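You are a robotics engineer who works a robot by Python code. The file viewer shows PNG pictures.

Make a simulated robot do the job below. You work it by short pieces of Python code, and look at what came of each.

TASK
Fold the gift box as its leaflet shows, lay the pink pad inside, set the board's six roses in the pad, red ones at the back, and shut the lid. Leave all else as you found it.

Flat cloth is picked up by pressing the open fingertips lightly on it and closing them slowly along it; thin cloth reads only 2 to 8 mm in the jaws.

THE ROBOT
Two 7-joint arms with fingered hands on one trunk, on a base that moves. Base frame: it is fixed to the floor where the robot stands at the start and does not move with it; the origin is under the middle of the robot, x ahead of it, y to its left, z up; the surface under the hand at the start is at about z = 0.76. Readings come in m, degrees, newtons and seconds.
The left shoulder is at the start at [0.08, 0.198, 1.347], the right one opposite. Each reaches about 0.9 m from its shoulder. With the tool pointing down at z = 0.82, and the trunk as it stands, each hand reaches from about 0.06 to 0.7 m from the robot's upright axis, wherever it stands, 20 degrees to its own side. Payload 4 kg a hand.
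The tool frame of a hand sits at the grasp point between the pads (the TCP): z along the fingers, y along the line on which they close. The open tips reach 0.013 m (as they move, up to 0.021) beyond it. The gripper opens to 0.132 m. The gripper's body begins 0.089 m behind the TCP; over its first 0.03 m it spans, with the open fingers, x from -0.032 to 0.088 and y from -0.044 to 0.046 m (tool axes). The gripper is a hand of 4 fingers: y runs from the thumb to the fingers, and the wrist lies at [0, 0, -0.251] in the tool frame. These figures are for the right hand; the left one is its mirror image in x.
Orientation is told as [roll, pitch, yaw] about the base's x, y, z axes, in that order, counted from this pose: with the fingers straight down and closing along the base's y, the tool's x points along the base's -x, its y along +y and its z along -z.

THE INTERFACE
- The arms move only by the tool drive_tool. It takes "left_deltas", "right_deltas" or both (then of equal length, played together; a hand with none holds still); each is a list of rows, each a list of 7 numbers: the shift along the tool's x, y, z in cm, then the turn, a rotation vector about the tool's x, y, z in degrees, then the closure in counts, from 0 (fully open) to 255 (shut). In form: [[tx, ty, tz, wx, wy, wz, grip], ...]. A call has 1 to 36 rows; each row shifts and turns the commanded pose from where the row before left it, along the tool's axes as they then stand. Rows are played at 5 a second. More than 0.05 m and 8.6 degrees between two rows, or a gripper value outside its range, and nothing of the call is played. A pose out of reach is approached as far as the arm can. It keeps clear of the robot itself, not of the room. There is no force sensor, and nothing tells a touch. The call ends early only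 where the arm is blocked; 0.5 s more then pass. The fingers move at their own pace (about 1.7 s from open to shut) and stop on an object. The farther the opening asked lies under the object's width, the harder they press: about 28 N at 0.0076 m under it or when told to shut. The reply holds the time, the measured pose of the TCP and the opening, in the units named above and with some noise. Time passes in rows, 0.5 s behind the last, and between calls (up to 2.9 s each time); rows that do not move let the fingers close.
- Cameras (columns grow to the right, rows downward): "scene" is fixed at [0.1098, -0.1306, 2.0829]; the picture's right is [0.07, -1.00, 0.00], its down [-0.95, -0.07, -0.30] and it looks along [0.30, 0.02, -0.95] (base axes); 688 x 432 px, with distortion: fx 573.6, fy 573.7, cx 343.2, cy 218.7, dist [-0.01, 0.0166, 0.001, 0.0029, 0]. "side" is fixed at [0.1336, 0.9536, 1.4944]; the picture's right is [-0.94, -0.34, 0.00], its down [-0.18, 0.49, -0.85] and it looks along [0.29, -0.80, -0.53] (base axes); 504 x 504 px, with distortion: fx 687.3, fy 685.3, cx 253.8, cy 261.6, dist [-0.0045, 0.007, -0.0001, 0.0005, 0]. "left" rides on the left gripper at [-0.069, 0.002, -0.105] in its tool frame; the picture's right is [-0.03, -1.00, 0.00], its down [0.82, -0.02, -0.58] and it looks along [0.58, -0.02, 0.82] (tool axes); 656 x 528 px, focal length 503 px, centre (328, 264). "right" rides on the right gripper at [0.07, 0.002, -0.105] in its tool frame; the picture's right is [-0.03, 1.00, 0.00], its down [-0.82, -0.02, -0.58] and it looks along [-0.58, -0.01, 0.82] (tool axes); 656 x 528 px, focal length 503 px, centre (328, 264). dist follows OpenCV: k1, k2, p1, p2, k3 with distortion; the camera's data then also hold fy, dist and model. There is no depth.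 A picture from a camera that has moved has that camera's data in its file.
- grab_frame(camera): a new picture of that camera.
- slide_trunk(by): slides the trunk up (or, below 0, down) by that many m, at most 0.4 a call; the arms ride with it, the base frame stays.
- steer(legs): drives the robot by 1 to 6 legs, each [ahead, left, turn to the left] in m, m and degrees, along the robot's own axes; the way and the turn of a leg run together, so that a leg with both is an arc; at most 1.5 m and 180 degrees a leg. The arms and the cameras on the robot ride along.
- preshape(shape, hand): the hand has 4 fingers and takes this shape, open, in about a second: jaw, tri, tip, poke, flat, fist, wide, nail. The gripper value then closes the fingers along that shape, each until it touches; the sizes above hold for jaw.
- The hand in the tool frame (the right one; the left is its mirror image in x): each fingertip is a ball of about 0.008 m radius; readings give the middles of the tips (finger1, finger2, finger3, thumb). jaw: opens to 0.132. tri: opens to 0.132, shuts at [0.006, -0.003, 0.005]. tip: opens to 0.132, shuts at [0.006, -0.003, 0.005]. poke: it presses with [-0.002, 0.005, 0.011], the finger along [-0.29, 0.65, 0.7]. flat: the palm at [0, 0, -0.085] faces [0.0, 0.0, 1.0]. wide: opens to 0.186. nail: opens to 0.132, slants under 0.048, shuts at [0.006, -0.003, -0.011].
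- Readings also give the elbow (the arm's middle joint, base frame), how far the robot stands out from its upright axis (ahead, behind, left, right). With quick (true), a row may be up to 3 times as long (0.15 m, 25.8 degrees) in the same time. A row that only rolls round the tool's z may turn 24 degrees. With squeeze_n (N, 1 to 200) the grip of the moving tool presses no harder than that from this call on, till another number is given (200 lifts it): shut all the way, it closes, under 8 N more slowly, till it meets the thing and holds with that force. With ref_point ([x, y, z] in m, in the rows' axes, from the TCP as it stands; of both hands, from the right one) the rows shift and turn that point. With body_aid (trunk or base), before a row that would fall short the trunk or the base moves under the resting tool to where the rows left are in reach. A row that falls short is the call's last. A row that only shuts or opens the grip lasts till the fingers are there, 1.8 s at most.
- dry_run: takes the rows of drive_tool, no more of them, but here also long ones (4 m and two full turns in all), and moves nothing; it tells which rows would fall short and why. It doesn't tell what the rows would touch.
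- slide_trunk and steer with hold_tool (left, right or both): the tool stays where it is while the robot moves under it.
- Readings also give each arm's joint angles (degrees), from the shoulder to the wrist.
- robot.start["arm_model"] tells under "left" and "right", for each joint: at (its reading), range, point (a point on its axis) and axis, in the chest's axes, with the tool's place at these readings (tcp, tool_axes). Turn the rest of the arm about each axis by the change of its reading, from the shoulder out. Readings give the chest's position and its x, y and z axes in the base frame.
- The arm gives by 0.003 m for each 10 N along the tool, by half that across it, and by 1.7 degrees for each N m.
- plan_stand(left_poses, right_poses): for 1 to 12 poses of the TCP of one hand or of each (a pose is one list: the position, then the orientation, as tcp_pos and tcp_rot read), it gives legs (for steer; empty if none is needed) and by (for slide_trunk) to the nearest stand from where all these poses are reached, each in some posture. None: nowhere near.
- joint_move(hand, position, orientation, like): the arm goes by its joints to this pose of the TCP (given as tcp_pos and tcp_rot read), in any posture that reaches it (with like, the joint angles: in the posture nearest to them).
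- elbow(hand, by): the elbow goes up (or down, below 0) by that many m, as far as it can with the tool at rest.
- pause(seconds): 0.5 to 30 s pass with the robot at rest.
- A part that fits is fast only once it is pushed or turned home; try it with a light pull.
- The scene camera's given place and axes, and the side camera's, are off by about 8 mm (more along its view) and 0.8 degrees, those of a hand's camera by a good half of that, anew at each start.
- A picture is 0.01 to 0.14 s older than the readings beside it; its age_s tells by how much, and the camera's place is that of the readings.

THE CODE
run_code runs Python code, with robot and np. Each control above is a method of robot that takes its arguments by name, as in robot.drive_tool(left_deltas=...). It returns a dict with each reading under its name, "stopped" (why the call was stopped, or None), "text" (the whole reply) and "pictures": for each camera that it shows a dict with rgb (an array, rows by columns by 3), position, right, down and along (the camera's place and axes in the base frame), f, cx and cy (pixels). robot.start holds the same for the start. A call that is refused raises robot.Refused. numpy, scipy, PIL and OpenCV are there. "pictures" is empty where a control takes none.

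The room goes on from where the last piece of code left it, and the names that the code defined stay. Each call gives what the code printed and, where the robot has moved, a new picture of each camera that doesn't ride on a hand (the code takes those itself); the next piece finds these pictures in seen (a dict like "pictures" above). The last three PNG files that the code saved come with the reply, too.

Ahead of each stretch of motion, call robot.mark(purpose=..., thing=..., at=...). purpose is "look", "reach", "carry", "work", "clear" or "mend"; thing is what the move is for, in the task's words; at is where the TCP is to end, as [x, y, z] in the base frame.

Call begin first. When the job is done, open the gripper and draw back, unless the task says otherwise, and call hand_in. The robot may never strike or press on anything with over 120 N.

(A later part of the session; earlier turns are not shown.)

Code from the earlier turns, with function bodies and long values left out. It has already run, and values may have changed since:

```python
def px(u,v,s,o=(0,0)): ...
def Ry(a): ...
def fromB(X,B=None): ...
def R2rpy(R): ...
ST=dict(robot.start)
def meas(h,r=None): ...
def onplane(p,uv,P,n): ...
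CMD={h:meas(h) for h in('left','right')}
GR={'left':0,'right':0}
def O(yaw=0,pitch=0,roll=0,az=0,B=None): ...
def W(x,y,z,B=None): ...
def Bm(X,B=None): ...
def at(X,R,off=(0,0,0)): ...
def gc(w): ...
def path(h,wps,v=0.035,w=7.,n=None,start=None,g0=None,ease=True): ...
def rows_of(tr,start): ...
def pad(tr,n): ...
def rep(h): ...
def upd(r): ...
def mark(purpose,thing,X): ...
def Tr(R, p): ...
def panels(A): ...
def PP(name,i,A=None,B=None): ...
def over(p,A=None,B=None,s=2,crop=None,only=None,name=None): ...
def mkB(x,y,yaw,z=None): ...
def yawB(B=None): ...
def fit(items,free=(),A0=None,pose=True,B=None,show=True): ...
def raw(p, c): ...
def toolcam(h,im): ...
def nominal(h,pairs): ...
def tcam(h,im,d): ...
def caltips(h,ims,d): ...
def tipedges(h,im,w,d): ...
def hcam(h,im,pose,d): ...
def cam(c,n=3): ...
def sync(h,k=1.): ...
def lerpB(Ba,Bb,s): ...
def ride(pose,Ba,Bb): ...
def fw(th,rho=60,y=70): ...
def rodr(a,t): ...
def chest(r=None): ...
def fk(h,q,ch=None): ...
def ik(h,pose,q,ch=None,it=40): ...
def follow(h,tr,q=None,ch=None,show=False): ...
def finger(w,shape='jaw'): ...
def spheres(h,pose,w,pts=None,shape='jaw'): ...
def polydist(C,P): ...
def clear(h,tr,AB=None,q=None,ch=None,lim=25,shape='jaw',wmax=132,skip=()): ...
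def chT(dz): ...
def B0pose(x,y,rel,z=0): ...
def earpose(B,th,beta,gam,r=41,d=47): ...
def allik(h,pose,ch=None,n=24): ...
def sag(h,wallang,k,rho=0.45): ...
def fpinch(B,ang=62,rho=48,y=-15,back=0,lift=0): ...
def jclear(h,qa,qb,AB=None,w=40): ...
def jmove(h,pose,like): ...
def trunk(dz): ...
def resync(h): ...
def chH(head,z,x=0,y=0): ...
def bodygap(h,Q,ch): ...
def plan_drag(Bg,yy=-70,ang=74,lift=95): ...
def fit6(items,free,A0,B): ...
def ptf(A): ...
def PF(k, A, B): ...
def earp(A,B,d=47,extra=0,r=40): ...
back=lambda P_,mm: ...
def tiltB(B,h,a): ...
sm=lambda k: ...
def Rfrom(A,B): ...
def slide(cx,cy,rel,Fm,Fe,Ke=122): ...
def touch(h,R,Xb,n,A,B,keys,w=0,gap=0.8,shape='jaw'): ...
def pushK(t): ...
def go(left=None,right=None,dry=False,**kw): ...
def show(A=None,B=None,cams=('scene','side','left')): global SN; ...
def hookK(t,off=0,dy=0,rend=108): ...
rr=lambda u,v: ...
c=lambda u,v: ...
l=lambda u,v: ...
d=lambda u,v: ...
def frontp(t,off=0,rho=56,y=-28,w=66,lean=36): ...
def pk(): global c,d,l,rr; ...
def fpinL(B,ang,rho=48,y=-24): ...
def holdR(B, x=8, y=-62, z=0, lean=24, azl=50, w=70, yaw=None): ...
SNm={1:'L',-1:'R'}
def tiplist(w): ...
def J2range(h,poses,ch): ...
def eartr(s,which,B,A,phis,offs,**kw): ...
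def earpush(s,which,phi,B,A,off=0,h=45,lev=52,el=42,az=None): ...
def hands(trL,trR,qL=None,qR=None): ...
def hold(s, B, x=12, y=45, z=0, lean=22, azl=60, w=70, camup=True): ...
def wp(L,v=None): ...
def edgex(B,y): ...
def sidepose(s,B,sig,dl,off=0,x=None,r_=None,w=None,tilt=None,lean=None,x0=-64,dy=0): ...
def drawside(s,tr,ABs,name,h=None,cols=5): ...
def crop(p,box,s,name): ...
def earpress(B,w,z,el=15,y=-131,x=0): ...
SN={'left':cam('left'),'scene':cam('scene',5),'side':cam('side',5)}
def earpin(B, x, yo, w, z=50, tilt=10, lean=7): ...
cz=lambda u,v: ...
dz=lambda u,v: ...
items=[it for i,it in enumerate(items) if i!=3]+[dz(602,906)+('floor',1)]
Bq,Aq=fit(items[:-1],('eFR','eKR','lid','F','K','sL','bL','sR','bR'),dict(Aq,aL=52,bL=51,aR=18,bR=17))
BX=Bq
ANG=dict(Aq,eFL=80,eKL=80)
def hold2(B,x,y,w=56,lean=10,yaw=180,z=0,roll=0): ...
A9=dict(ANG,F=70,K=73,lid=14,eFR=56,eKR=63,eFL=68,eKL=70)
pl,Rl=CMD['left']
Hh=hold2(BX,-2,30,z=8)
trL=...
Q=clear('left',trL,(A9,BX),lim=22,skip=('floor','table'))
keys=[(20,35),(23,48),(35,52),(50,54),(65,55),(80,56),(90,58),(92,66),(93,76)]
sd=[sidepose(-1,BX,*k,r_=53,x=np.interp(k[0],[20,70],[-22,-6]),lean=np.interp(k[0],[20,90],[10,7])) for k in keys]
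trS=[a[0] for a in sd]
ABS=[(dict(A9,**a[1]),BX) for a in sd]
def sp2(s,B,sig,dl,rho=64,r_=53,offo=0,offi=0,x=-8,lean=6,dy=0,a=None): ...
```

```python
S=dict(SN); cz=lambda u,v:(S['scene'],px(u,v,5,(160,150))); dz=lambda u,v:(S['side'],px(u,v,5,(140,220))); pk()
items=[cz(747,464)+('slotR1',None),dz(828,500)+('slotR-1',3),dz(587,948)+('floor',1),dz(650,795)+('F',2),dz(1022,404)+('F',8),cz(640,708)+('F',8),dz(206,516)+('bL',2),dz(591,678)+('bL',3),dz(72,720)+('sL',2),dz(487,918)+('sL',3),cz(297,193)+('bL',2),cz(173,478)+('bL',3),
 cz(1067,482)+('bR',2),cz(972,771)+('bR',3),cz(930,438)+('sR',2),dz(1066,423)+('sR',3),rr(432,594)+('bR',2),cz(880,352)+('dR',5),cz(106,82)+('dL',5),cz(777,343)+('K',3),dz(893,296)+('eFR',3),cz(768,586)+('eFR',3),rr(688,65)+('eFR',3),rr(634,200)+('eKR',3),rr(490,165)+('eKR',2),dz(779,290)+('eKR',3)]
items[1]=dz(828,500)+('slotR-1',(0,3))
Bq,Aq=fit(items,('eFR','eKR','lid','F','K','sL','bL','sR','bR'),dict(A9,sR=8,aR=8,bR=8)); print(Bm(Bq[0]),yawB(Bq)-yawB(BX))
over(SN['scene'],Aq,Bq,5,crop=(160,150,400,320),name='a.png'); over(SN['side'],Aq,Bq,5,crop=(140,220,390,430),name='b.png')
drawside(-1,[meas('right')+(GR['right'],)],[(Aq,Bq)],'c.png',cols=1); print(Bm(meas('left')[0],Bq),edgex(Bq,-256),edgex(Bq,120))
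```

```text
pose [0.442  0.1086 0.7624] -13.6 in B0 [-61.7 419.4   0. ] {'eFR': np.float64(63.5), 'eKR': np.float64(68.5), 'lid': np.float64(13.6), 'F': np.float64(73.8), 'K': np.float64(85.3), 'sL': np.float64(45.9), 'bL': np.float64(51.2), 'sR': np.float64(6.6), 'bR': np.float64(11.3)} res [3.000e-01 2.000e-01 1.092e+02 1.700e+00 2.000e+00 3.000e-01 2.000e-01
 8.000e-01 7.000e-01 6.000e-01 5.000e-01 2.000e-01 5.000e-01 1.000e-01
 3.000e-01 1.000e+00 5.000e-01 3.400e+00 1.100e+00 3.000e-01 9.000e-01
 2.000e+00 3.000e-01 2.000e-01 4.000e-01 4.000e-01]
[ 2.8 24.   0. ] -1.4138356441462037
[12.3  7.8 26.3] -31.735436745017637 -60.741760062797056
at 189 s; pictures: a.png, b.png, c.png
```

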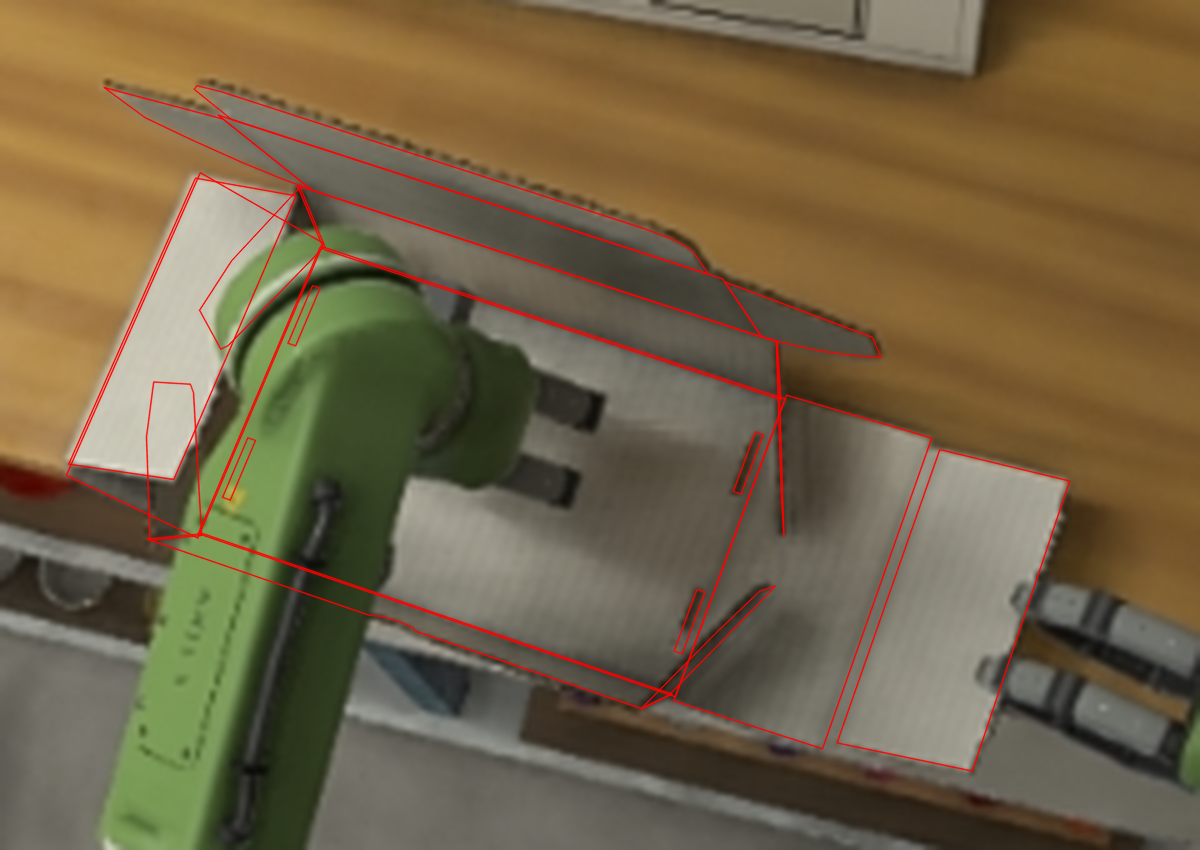

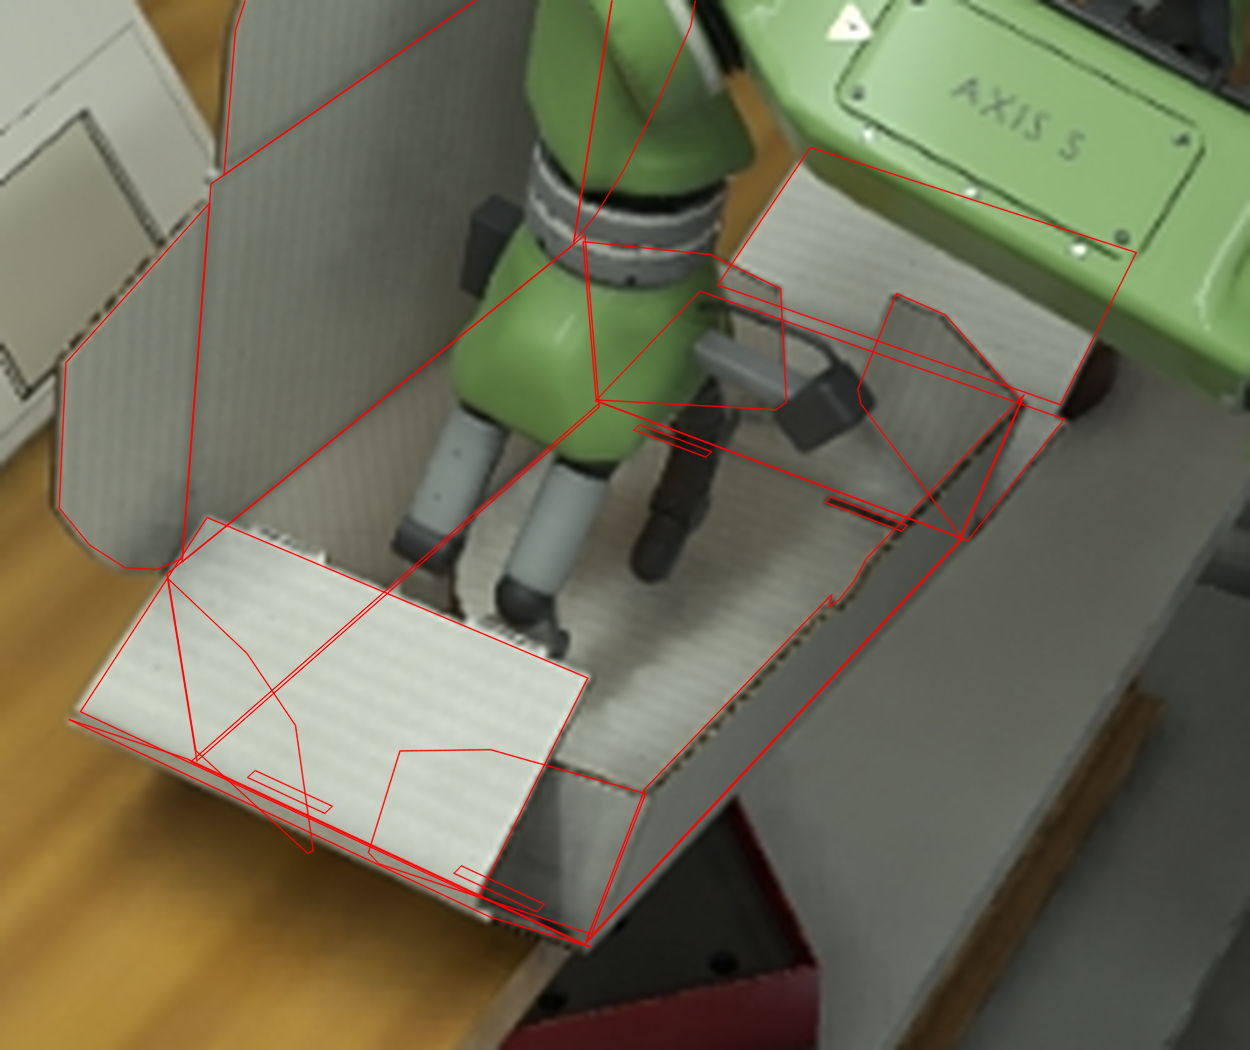

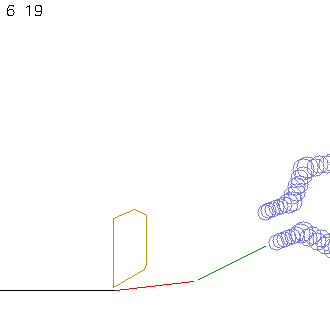

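```python
BX=Bq; ANG=dict(Aq,eFL=72,eKL=78); sync('left'); sync('right')
Hh=hold2(BX,-2,32,z=-6.5); trL=path('left',[((Hh[0]+[0,0,.013],Hh[1]),Hh[2],0.012),(Hh[:2],Hh[2],0.006)])
s0=sidepose(-1,BX,6.6,19,r_=53,off=3,x=-64,w=4,tilt=73,lean=12)[0]; pre=(s0[0]+BX[1]@[-0.003,-0.03,-0.004],s0[1]); pr,Rr=CMD['right']
ta=path('right',[((W(-50,-300,52),O(yaw=0,roll=72,pitch=-11)),gc(6)),((pre[0]+BX[1]@[0,-0.004,0.012],pre[1]),gc(4)),(s0[:2],s0[2],0.016)],v=0.022)
sd=[sidepose(-1,BX,14,26,r_=53,x=-64,w=8,tilt=72,lean=12),sidepose(-1,BX,24,32,r_=53,x=-56,w=20,tilt=72,lean=11),sidepose(-1,BX,36,35,r_=53,x=-40,w=36,tilt=73,lean=10),sp2(-1,BX,52,36,offo=12,x=-24,lean=9),sp2(-1,BX,67,37,offo=3,x=-12,lean=8),sp2(-1,BX,80,39,x=-8,lean=7),sp2(-1,BX,90,43,x=-8),sp2(-1,BX,93,55,x=-8),sp2(-1,BX,94,66,x=-8),sp2(-1,BX,94,75,x=-8)]
trS=[a[0] for a in sd]; ABS=[(dict(ANG,**a[1],F=69,K=72),BX) for a in sd]
tb=path('right',wp(trS,0.018),start=ta[-1][:2],g0=ta[-1][2],w=6); print(len(trL),len(ta),len(tb))
Q=clear('right',ta,(ANG,BX),lim=14); Q2=clear('right',tb,None,Q[-1],lim=14); print(J2range('right',tb[::2],chest()),hands([Hh],tb,None,Q[-1])); clear('left',trL,(ANG,BX),lim=20,skip=('floor','table'))
drawside(-1,trS,ABS,'a.png'); r=go(left=trL,right=ta+tb,dry=True)
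```

```text
6 8 20
right maxerr 0.0 at 1 margins [76. 41. 56. 63. 50. 39. 98.] end [  25.  -25.   32.   67.  109. -113.  -74.] maxstep 4.0
   {'bR/tip': (6, 7), 'table/tip': (8, 7), 'bR/fing': (10, 7)}
right maxerr 0.0 at 9 margins [81. 36. 39. 56. 38. 51. 97.] end [ -26.  -17.   56.   69.   54. -106.  -22.] maxstep 9.0
   {'table/fing': (8, 7), 'table/tip': (12, 0)}
[(24, -20, -39), (21, -22, -42), (16, -19, -40), (13, -14, -30), (8, -12, -25), (2, -12, -32), (-5, -11, -33), (-11, -8, -32), (-18, -5, -29), (-24, 0, -24)] (36, 19, 'fing', 'tip')
left maxerr 0.1 at 0 margins [105.  49.  49.  71. 124.  47. 113.] end [   2.  -15.   43.   75.   38. -114.  -59.] maxstep 3.0
   {'bL/fing': (18, 2)}
dry 28 every row is in reach
left fingertips at the last pose, as now bent (base frame): [[0.439, 0.104, 0.765], [0.473, 0.096, 0.772], [0.49, 0.166, 0.771], [0.454, 0.174, 0.765]]
right fingertips at the last pose, as now bent (base frame): [[0.398, 0.039, 0.85], [0.432, 0.028, 0.853], [0.426, 0.002, 0.839], [0.391, 0.012, 0.836]]
at 189 s; pictures: scene, side, a.png
```

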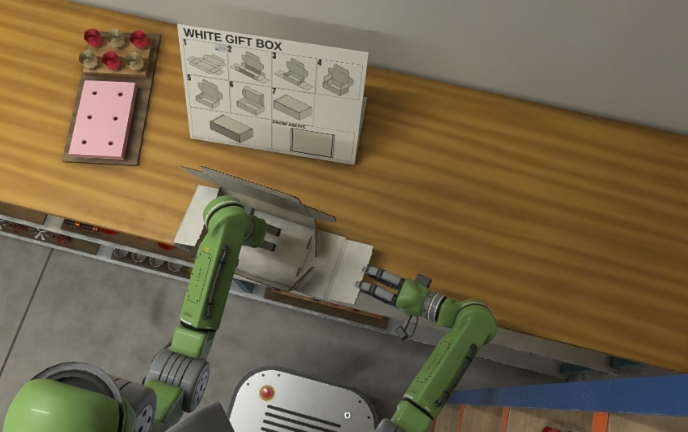

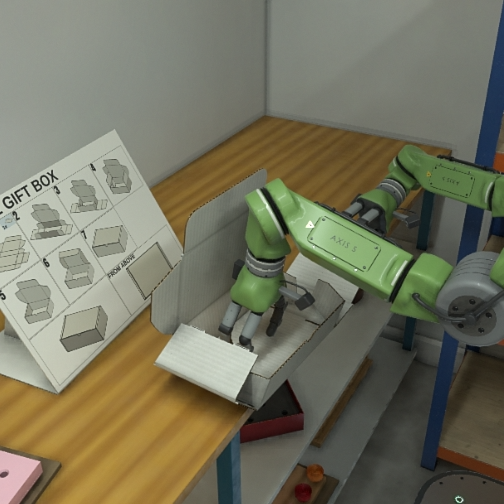

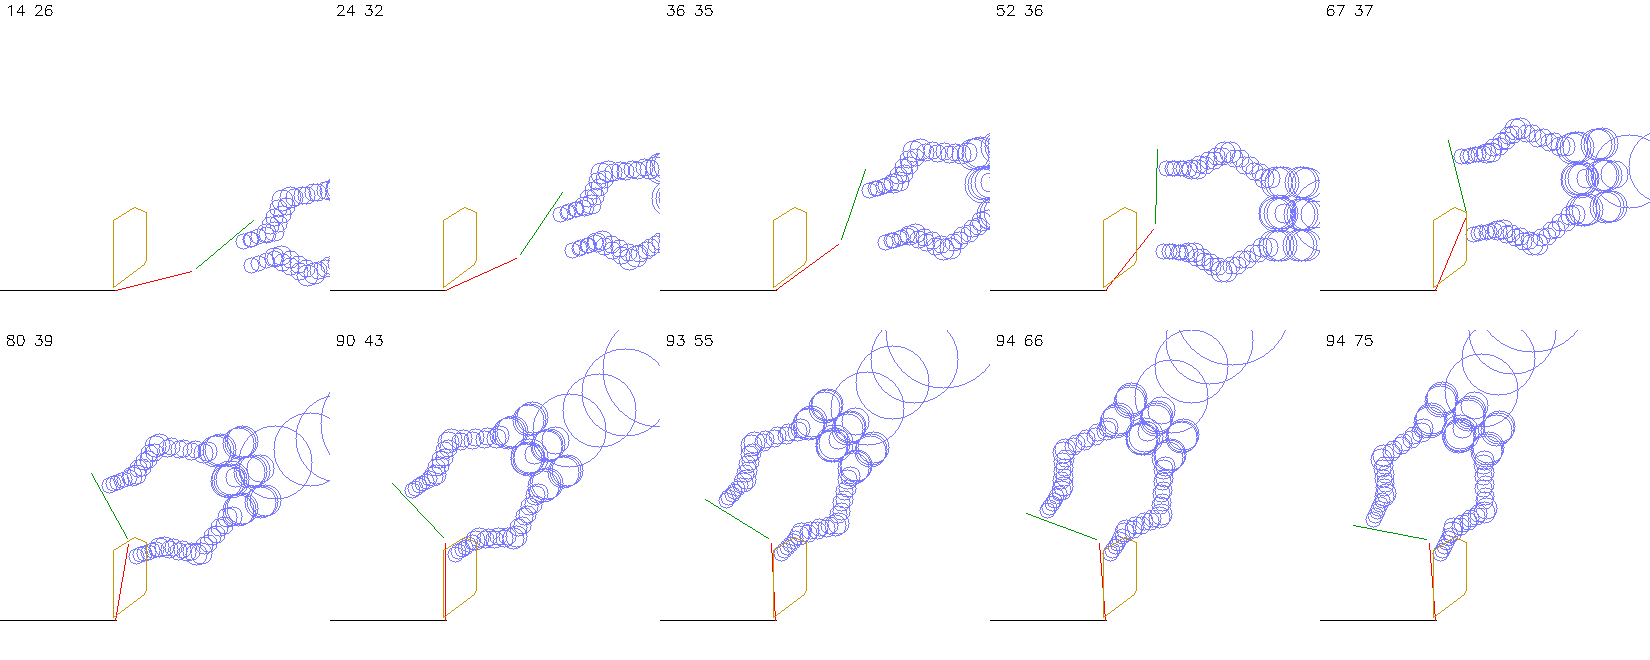

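```python
s0=sidepose(-1,BX,6.6,19,r_=53,off=3,x=-63,w=4,tilt=73,lean=4)[0]; pre=(s0[0]+BX[1]@[-0.003,-0.03,-0.004],s0[1])
ta=path('right',[((W(-50,-300,52),O(yaw=0,roll=72,pitch=-6)),gc(6)),((pre[0]+BX[1]@[0,-0.004,0.012],pre[1]),gc(4)),(s0[:2],s0[2],0.016)],v=0.022)
sd=[sidepose(-1,BX,14,26,r_=53,x=-63,w=8,tilt=73,lean=4),sidepose(-1,BX,24,32,r_=53,x=-55,w=20,tilt=74,lean=4),sidepose(-1,BX,36,35,r_=53,x=-38,w=36,tilt=76,lean=4),sidepose(-1,BX,52,36,r_=53,x=-22,w=52,tilt=78,lean=4),sp2(-1,BX,67,37,offo=5,x=-12,lean=4),sp2(-1,BX,80,39,x=-8,lean=4),sp2(-1,BX,90,43,x=-8,lean=5),sp2(-1,BX,93,55,x=-8),sp2(-1,BX,94,66,x=-8),sp2(-1,BX,94,75,x=-8)]
trS=[a[0] for a in sd]; tb=path('right',wp(trS,0.018),start=ta[-1][:2],g0=ta[-1][2],w=6)
Q=clear('right',ta,(ANG,BX),lim=14); Q2=clear('right',tb,None,Q[-1],lim=14); print(J2range('right',(ta[-2:]+tb)[::2],chest()))
r=go(left=trL,right=ta+tb,dry=True)
if 'every row' in r['text']:
    mark('reach','gift box right side wall',ta[-1][0]); r=go(left=trL,right=ta)
    if not r['stopped']:
        mark('work','gift box right side wall',tb[-1][0]); r=go(right=tb,squeeze_n=25)
print(ST['right_fingertips'])
A10=dict(ANG,**sd[-1][1],F=69,K=72,eFR=100,eKR=100); show(A10,BX,['scene','side','right'])
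```

```text
right maxerr 0.0 at 1 margins [ 78.  45.  56.  57.  47.  31. 103.] end [  23.  -19.   32.   60.  112. -122.  -69.] maxstep 4.0
   {'bR/tip': (5, 7), 'table/tip': (6, 7), 'bR/fing': (9, 7), 'table/fing': (10, 7)}
right maxerr 0.0 at 10 margins [ 81.  43.  41.  60.  50.  42. 105.] end [ -26.  -16.   54.   70.   54. -107.  -22.] maxstep 9.0
   {'table/tip': (10, 0), 'table/fing': (10, 0)}
[(24, -13, -28), (22, -14, -30), (20, -15, -34), (16, -13, -32), (11, -11, -29), (5, -10, -26), (-1, -10, -30), (-8, -9, -32), (-15, -7, -31), (-22, -2, -26), (-26, 1, -23)]
dry 27 every row is in reach
left fingertips at the last pose, as now bent (base frame): [[0.439, 0.104, 0.765], [0.473, 0.096, 0.772], [0.49, 0.166, 0.771], [0.454, 0.174, 0.765]]
right fingertips at the last pose, as now bent (base frame): [[0.398, 0.039, 0.85], [0.432, 0.028, 0.853], [0.426, 0.002, 0.839], [0.391, 0.012, 0.836]]
left tcp(box) [14.2 31.  18.7] err [-0.6 -1.   8. ] [-0.4 -0.5  0.2] open 0.0552 q [2.5, -15.8, 44.1, 75.5, 39.4, -114.5, -58.5]
right tcp(box) [ -63.7 -261.8   14.2] err [-0.3 -0.9  0.9] [ 0.3 -0.  -0.1] open 0.0034 q [22.7, -19.0, 32.4, 60.5, 111.6, -121.9, -69.0]
right tcp(box) [ -8.6 -96.4  90.5] err [ 0.  -0.4  4.8] [ 0.4 -0.1 -0.2] open 0.0495 q [-25.9, -16.3, 54.7, 70.1, 54.4, -107.5, -21.0]
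[[0.0184, 0.0318, 0.0042], [-0.0169, 0.0295, 0.0048], [-0.0183, -0.0241, 0.0033], [0.0176, -0.0329, 0.0043]]
at 197 s; pictures: scene, side, a.png, b.png, c.png
```

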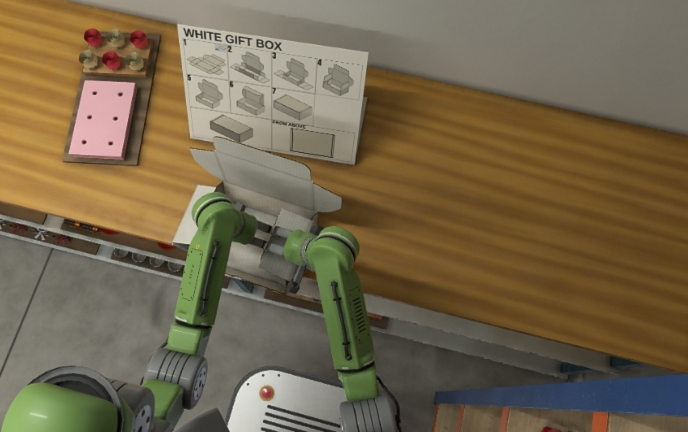

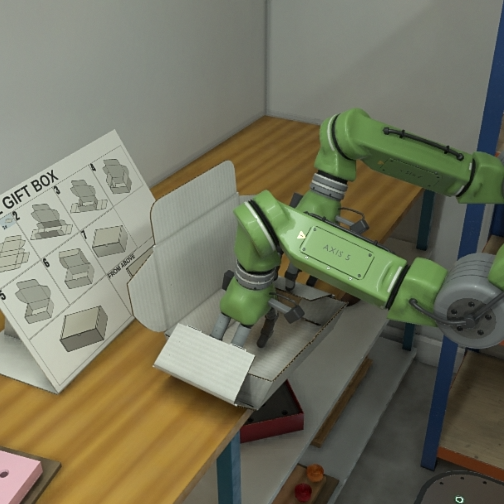

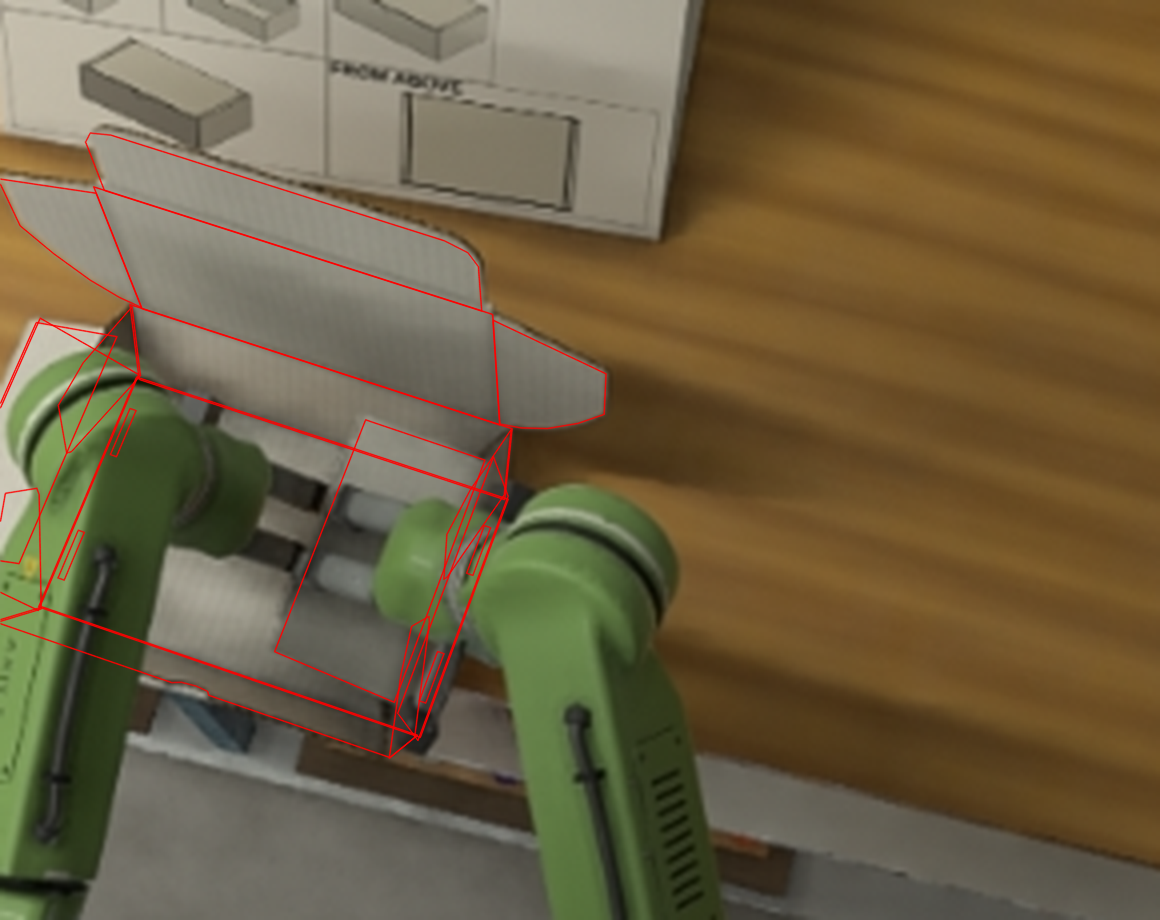

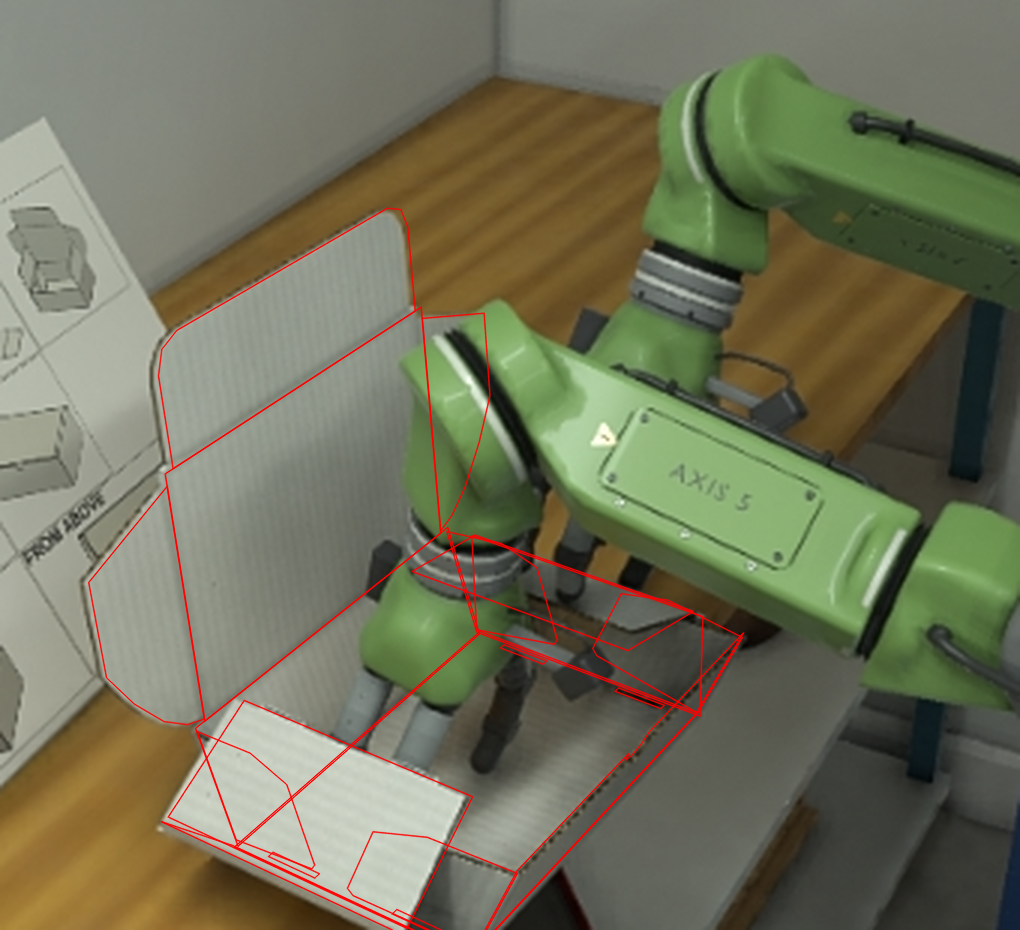

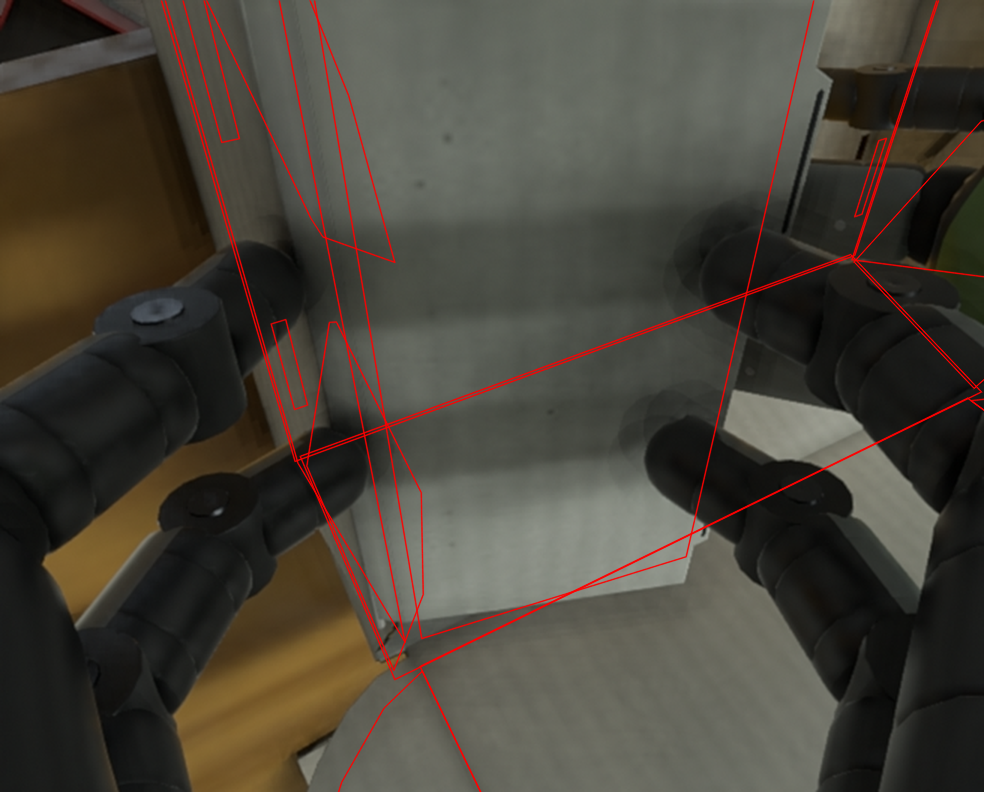

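```python
pk()
items=[d(159,827)+('sL',2),d(244,701)+('bL',2),d(470,798)+('bL',3),d(518,873)+('F',2),d(739,640)+('F',8),c(511,428)+('K',3),c(130,305)+('K',2),c(606,372)+('dR',5),rr(685,582)+('bR',2),rr(404,619)+('bR',1),c(366,420)+('bR',2),c(275,650)+('bR',3),c(392,756)+('F',8),d(640,700)+('slotR-1',None),d(85,582)+('dL',5)]
Bq,Aq=fit(items,('lid','F','K','sL','bL','sR','bR'),A10); print(Bm(Bq[0]),yawB(Bq)-yawB(BX)); BX=Bq; ANG=dict(Aq)
pl,Rl=CMD['left']; pm=meas('left')[0]
s0=sp2(1,BX,46,103,offo=5,offi=6,x=-8,rho=60,r_=50)[0]
ta=path('left',[((pm+[0,0,.012],Rl),gc(56),0.014),((W(8,40,112),O(yaw=180,pitch=-9,roll=-4)),gc(56)),((W(-4,140,150),O(yaw=180,pitch=-7,roll=-28)),gc(62)),((s0[0]-s0[1][:,2]*0.04,s0[1]),s0[2]),(s0[:2],s0[2],0.018)],v=0.04)
sd=[sp2(1,BX,sg,dl,offi=oi,x=-8,rho=rh,r_=52) for sg,dl,oi,rh in[(50,101,6,60),(60,96,6,61),(72,86,5,62),(83,80,4,63),(92,74,1,63)]]; trS=[a[0] for a in sd]
tb=path('left',wp(trS,0.012),start=ta[-1][:2],g0=ta[-1][2],w=6); print(len(ta),len(tb),[round(132*(1-t[2]/255)) for t in ta[-2:]+tb])
Q=clear('left',ta,(ANG,BX),lim=22,skip=('floor',)); print(J2range('left',ta[::3]+tb[::3],chest())); print(hands(ta+tb,[meas('right')+(GR['right'],)]))
drawside(1,[s0]+trS,[(ANG,BX)]+[(dict(ANG,**a[1]),BX) for a in sd],'a.png',cols=6); r=go(left=ta+tb,dry=True)
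```

```text
pose [0.44   0.11   0.7624] -13.9 in B0 [-63.9 420.5   0. ] {'lid': np.float64(14.8), 'F': np.float64(70.1), 'K': np.float64(70.1), 'sL': np.float64(44.9), 'bL': np.float64(49.7), 'sR': np.float64(90.4), 'bR': np.float64(35.2)} res [ 0.9  0.7  0.4  1.   2.7  0.4  0.5  0.3  1.5 14.3  1.7  1.8  1.8  0.9
  0.3]
[-2.3  0.9  0. ] -0.38284097044670773
17 8 [58, 58, 56, 56, 56, 57, 57, 56, 56, 56]
left maxerr 0.1 at 0 margins [ 62.  47.  19.  10.  54.   9. 101.] end [  42.   34.   21.   17.  108. -149.  -70.] maxstep 19.0
   {'table/tip': (-1, 0), 'bL/tip': (6, 16), 'sL/tip': (6, 16), 'sL/fing': (12, 16), 'bR/fing': (14, 2), 'bL/fing': (14, 16), 'eFL/tip': (15, 16), 'table/fing': (21, 0)}
[(2, -3, -26), (5, 1, -25), (23, 10, -14), (38, 20, 5), (45, 39, 21), (43, 39, 18), (42, 32, 17), (38, 18, 14), (31, 10, -8)]
(22, 2, 'fing', 'tip')
dry 25 every row is in reach
left fingertips at the last pose, as now bent (base frame): [[0.429, 0.179, 0.861], [0.464, 0.173, 0.865], [0.479, 0.232, 0.827], [0.444, 0.239, 0.823]]
at 197 s; pictures: scene, side, a.png
```

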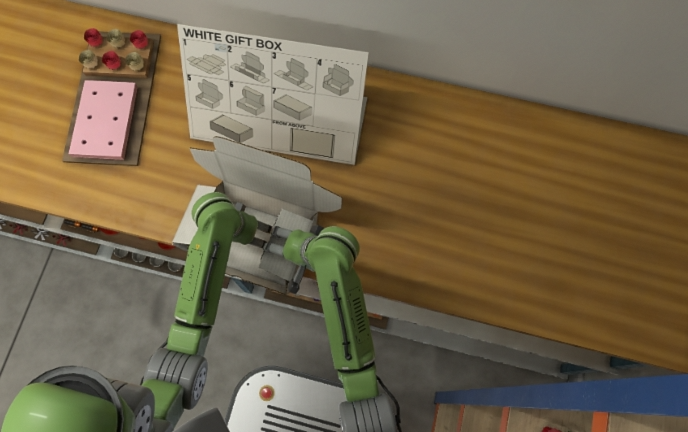

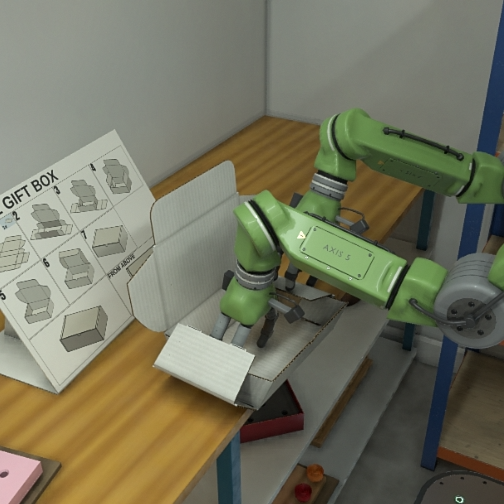

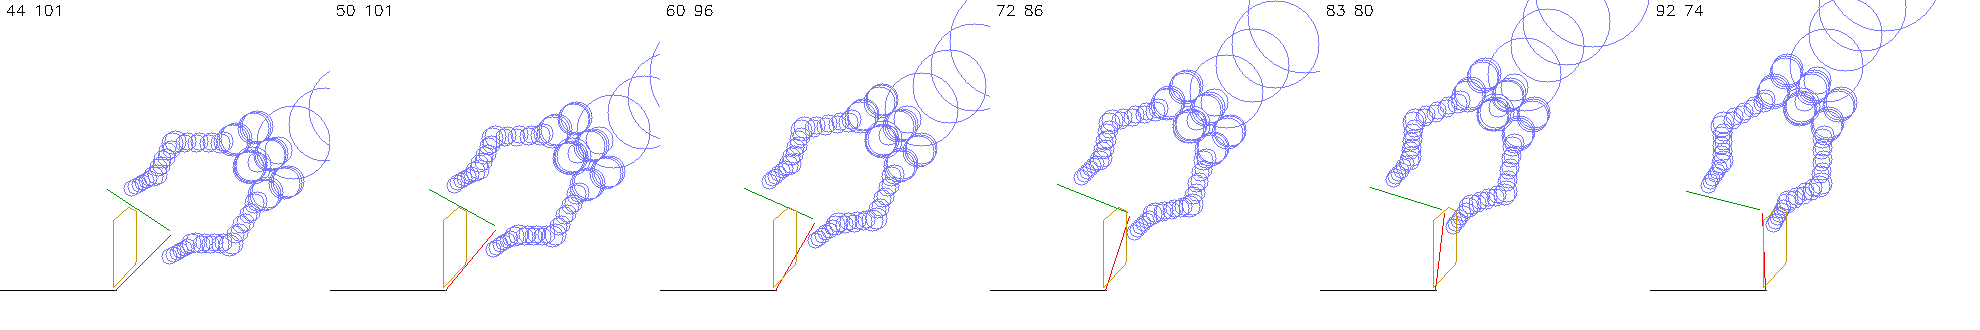

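```python
pR=(CMD['right'][0]-[0,0,.0015],CMD['right'][1],GR['right'])
mark('mend','gift box left side wall',ta[-1][0]); r=go(left=ta,right=[pR])
if not r['stopped']:
    mark('work','gift box left side wall',tb[-1][0]); r=go(left=tb,squeeze_n=25)
print(ST['left_fingertips'])
A11=dict(ANG,**sd[-1][1],eFL=100,eKL=100); show(A11,BX,['scene','side','left'])
```

```text
left tcp(box) [-10.1 158.   66.2] err [-1.4 -1.7 -1.7] [-0.4 -0.6  0.2] open 0.0575 q [43.0, 33.4, 23.1, 14.6, 105.9, -147.2, -73.1]
right tcp(box) [ -4.  -93.5  97.3] err [ 1.7  3.5 13.1] [ 0. -1.  0.] open 0.0569 q [-26.4, -13.9, 49.9, 74.4, 54.5, -109.0, -19.7]
left tcp(box) [-9.2 99.9 85.8] err [-0.6 -0.2 -0.9] [-0.1 -0.6 -0. ] open 0.0505 q [30.0, -10.3, 63.1, 47.1, 87.6, -142.5, -58.8]
[[-0.018, 0.0287, 0.0032], [0.018, 0.029, 0.0038], [0.018, -0.0321, 0.0046], [-0.0183, -0.0335, 0.0046]]
at 204 s; pictures: scene, side, a.png, b.png, c.png
```

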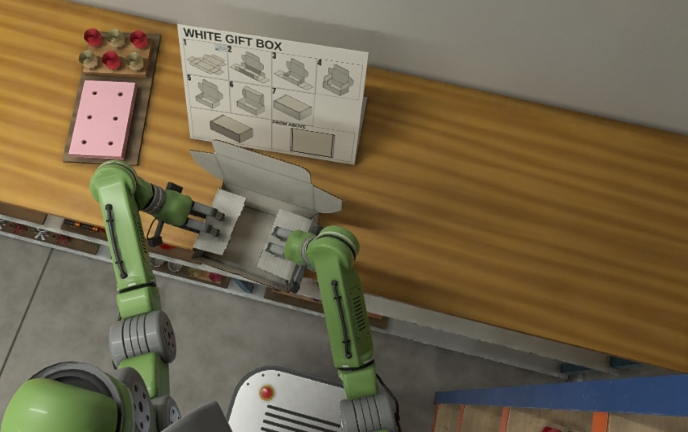

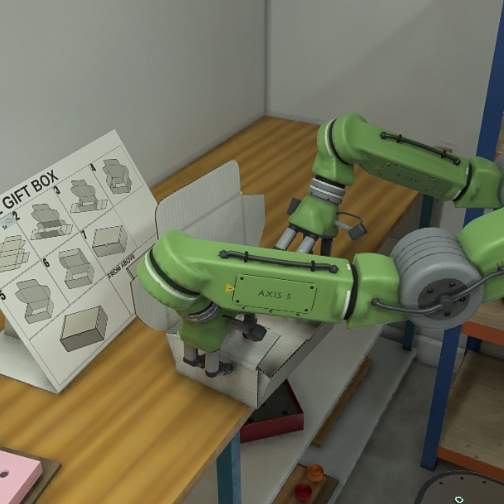

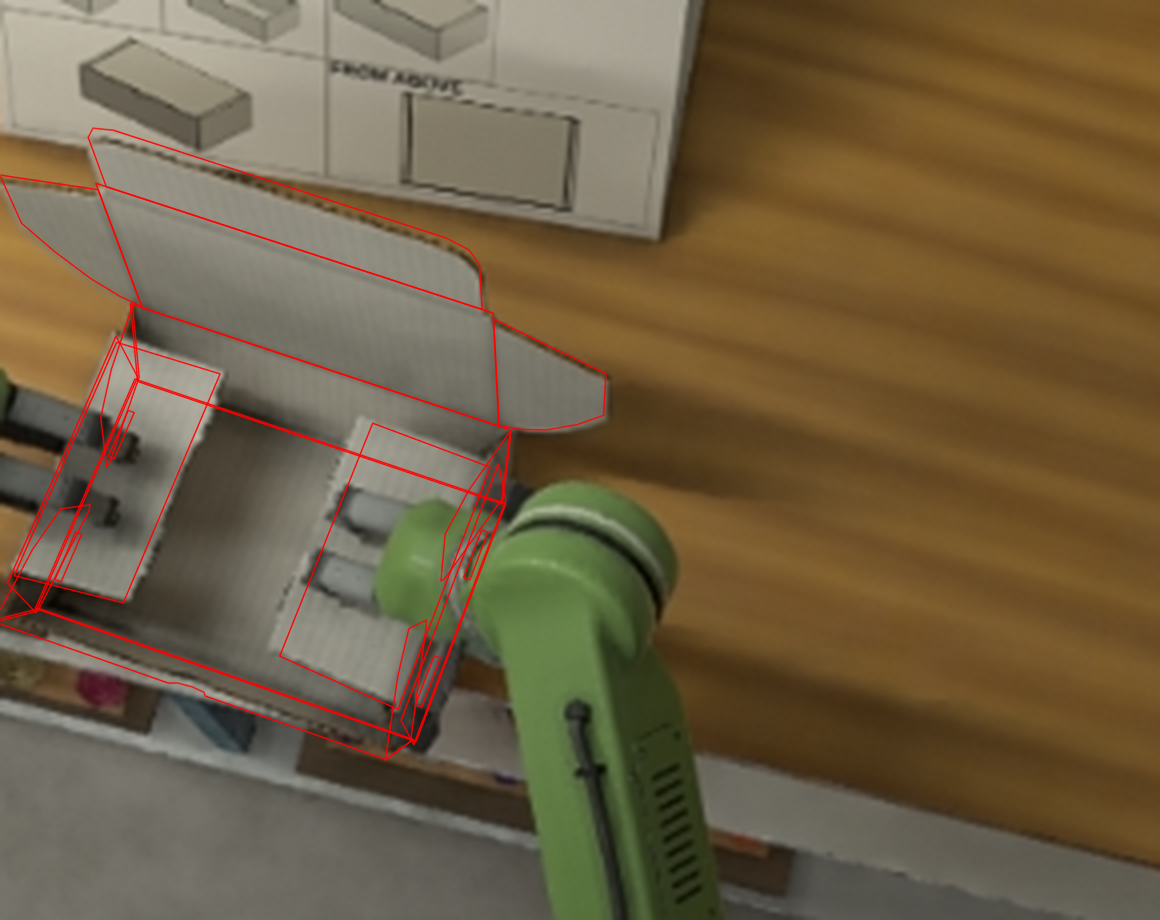

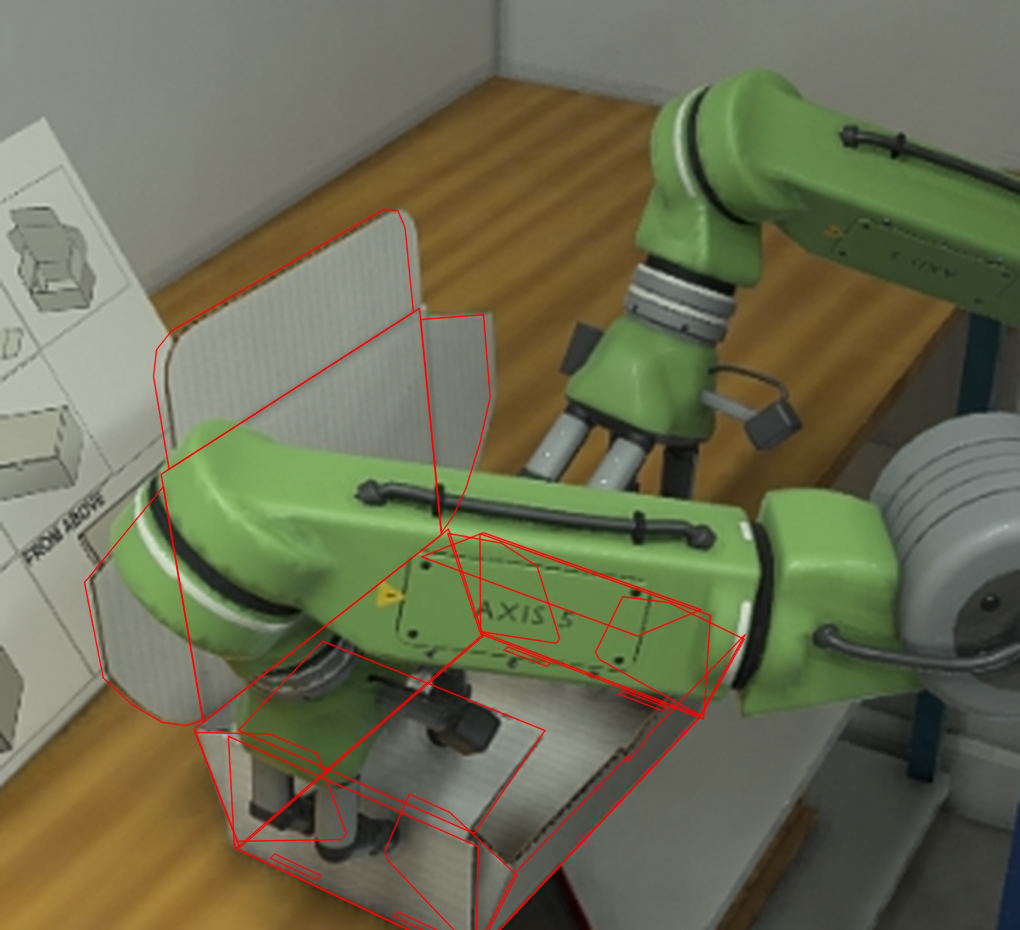

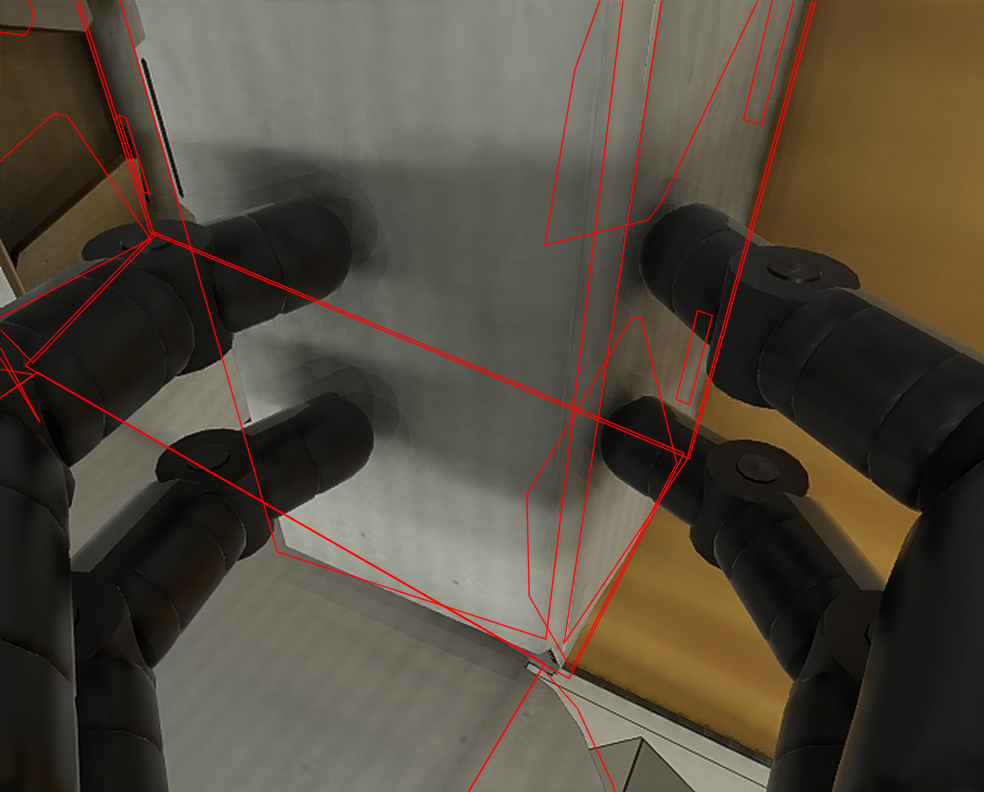

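```python
pk()
items=[d(236,846)+('sL',1),d(514,866)+('F',2),c(511,430)+('K',3),c(132,307)+('K',2),c(607,379)+('dR',5),c(223,372)+('bL',2),c(128,602)+('bL',3),c(360,419)+('bR',2),c(272,650)+('bR',3),l(287,546)+('bL',2),c(388,752)+('F',8),d(92,583)+('dL',5),d(492,313)+('dR',5),d(476,846)+('sL',3),l(565,672)+('sL',2)]
Bq,Aq=fit(items,('lid','F','K','sL','bL','sR','bR'),A11); print(Bm(Bq[0]),yawB(Bq)-yawB(BX)); BX=Bq; ANG=dict(Aq)
def notch(B,w,zedge,ye=-119,el=46,x=0):
    R=O(yaw=-90,roll=90-el,B=B); lo=18 if R[2,0]<0 else -18; e=np.radians(el)
    zl=zedge-(36*np.cos(e)+(36*np.sin(e)-9.7)*np.tan(e)-8/np.cos(e))
    return at(W(x,ye-8.85,zl,B),R,(lo,0,5))+(gc(w),)
def mind(h,P_,A,B,k):
    C,r_,N=spheres(h,P_[:2],132*(1-P_[2]/255)); return round(((polydist(C,fromB(panels(A)[k]/1000,B))-r_)*1000).min())
for el in(42,46,52):
    out=[]
    for ds in range(0,26,3):
        A=dict(ANG,sR=50-ds,aR=19-.35*ds,bR=19-.35*ds); out.append((ds,mind('right',notch(BX,120,76,el=el),A,BX,'bR'),mind('right',notch(BX,70,69,el=el),A,BX,'bR')))
    print(el,out)
```

```text
pose [0.4419 0.1079 0.7624] -13.8 in B0 [-61.7 418.8   0. ] {'lid': np.float64(13.7), 'F': np.float64(70.7), 'K': np.float64(72.8), 'sL': np.float64(90.5), 'bL': np.float64(41.7), 'sR': np.float64(96.1), 'bR': np.float64(35.8)} res [ 1.3  0.6  0.5  0.5  0.5  0.2  0.5  0.5  0.5  0.9  0.9  0.6  0.7  0.7
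 15.8]
[ 2.3 -1.6  0. ] 0.13839872625932514
42 [(0, -9, -11), (3, -8, -8), (6, -9, -12), (9, -8, -10), (12, -14, -14), (15, -5, -8), (18, 6, 2), (21, 15, 9), (24, 22, 15)]
46 [(0, -10, -8), (3, -8, -8), (6, -9, -13), (9, -12, -11), (12, -8, -12), (15, 2, -2), (18, 12, 8), (21, 21, 14), (24, 29, 22)]
52 [(0, -9, -8), (3, -8, -13), (6, -12, -10), (9, -9, -12), (12, 1, -2), (15, 11, 8), (18, 21, 14), (21, 29, 22), (24, 38, 32)]
at 204 s; pictures: none, as the robot has not moved
```

```python
pr,Rr=CMD['right']; pm=meas('right')[0]
u1=sp2(-1,BX,90,62,x=-6)[0]; u2=sp2(-1,BX,80,48,x=-6,offi=2)[0]
hv=(W(-1,-126,168),O(yaw=-90,roll=3))
tr=path('right',[(u1[:2],gc(58),0.014),(u2[:2],gc(60),0.02),((W(-6,-160,135),O(yaw=0,roll=36,pitch=-4)),gc(56)),((W(-4,-172,172),O(yaw=-15,roll=18,pitch=-2)),gc(66)),((W(-2,-145,178),O(yaw=-60,roll=6)),gc(100)),(hv,gc(122))],v=0.03,w=8)
A12=dict(ANG,sR=50,aR=19,bR=19,eFR=69,eKR=69); print(len(tr),[Bm(t[0]).tolist() for t in tr[:12]])
Q=clear('right',tr[-9:],(A12,BX),lim=25); follow('right',tr,show=True); print(J2range('right',tr[::3],chest()),hands([meas('left')+(GR['left'],)],tr))
pL=(CMD['left'][0]-[0,0,.001],CMD['left'][1],GR['left'])
r=go(right=tr,dry=True)
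```

```text
27 [[-7.8, -97.4, 86.1], [-7.2, -101.5, 89.5], [-6.6, -106.9, 92.1], [-6.3, -113.2, 93.5], [-6.5, -120.1, 94.4], [-6.6, -127.1, 95.6], [-6.6, -134.2, 98.6], [-6.6, -141.8, 105.9], [-6.6, -149.4, 116.1], [-6.4, -156.0, 127.2], [-5.8, -161.1, 137.5], [-5.1, -165.7, 149.9]]
right maxerr 0.0 at 8 margins [76. 53. 15. 35. 98. 19. 81.] end [ -31.   -6.   80.   37.   57. -141.   91.] maxstep 7.0
   {}
right maxerr 0.0 at 26 margins [76. 44. 15. 35. 74. 19. 81.] end [ -31.   -6.   80.   37.   57. -141.   91.] maxstep 11.0
[(-24, 0, -24), (-12, -8, -31), (-4, -11, -33), (-9, -4, -30), (-17, 6, -21), (-22, 12, -14), (-25, 16, -9), (-28, 18, -5), (-30, 20, -3)] (114, 0, 'tip', 'tip')
dry 27 every row is in reach
right fingertips at the last pose, as now bent (base frame): [[0.448, -0.004, 0.927], [0.441, -0.04, 0.925], [0.371, -0.022, 0.924], [0.379, 0.013, 0.926]]
at 204 s; pictures: scene, side
```

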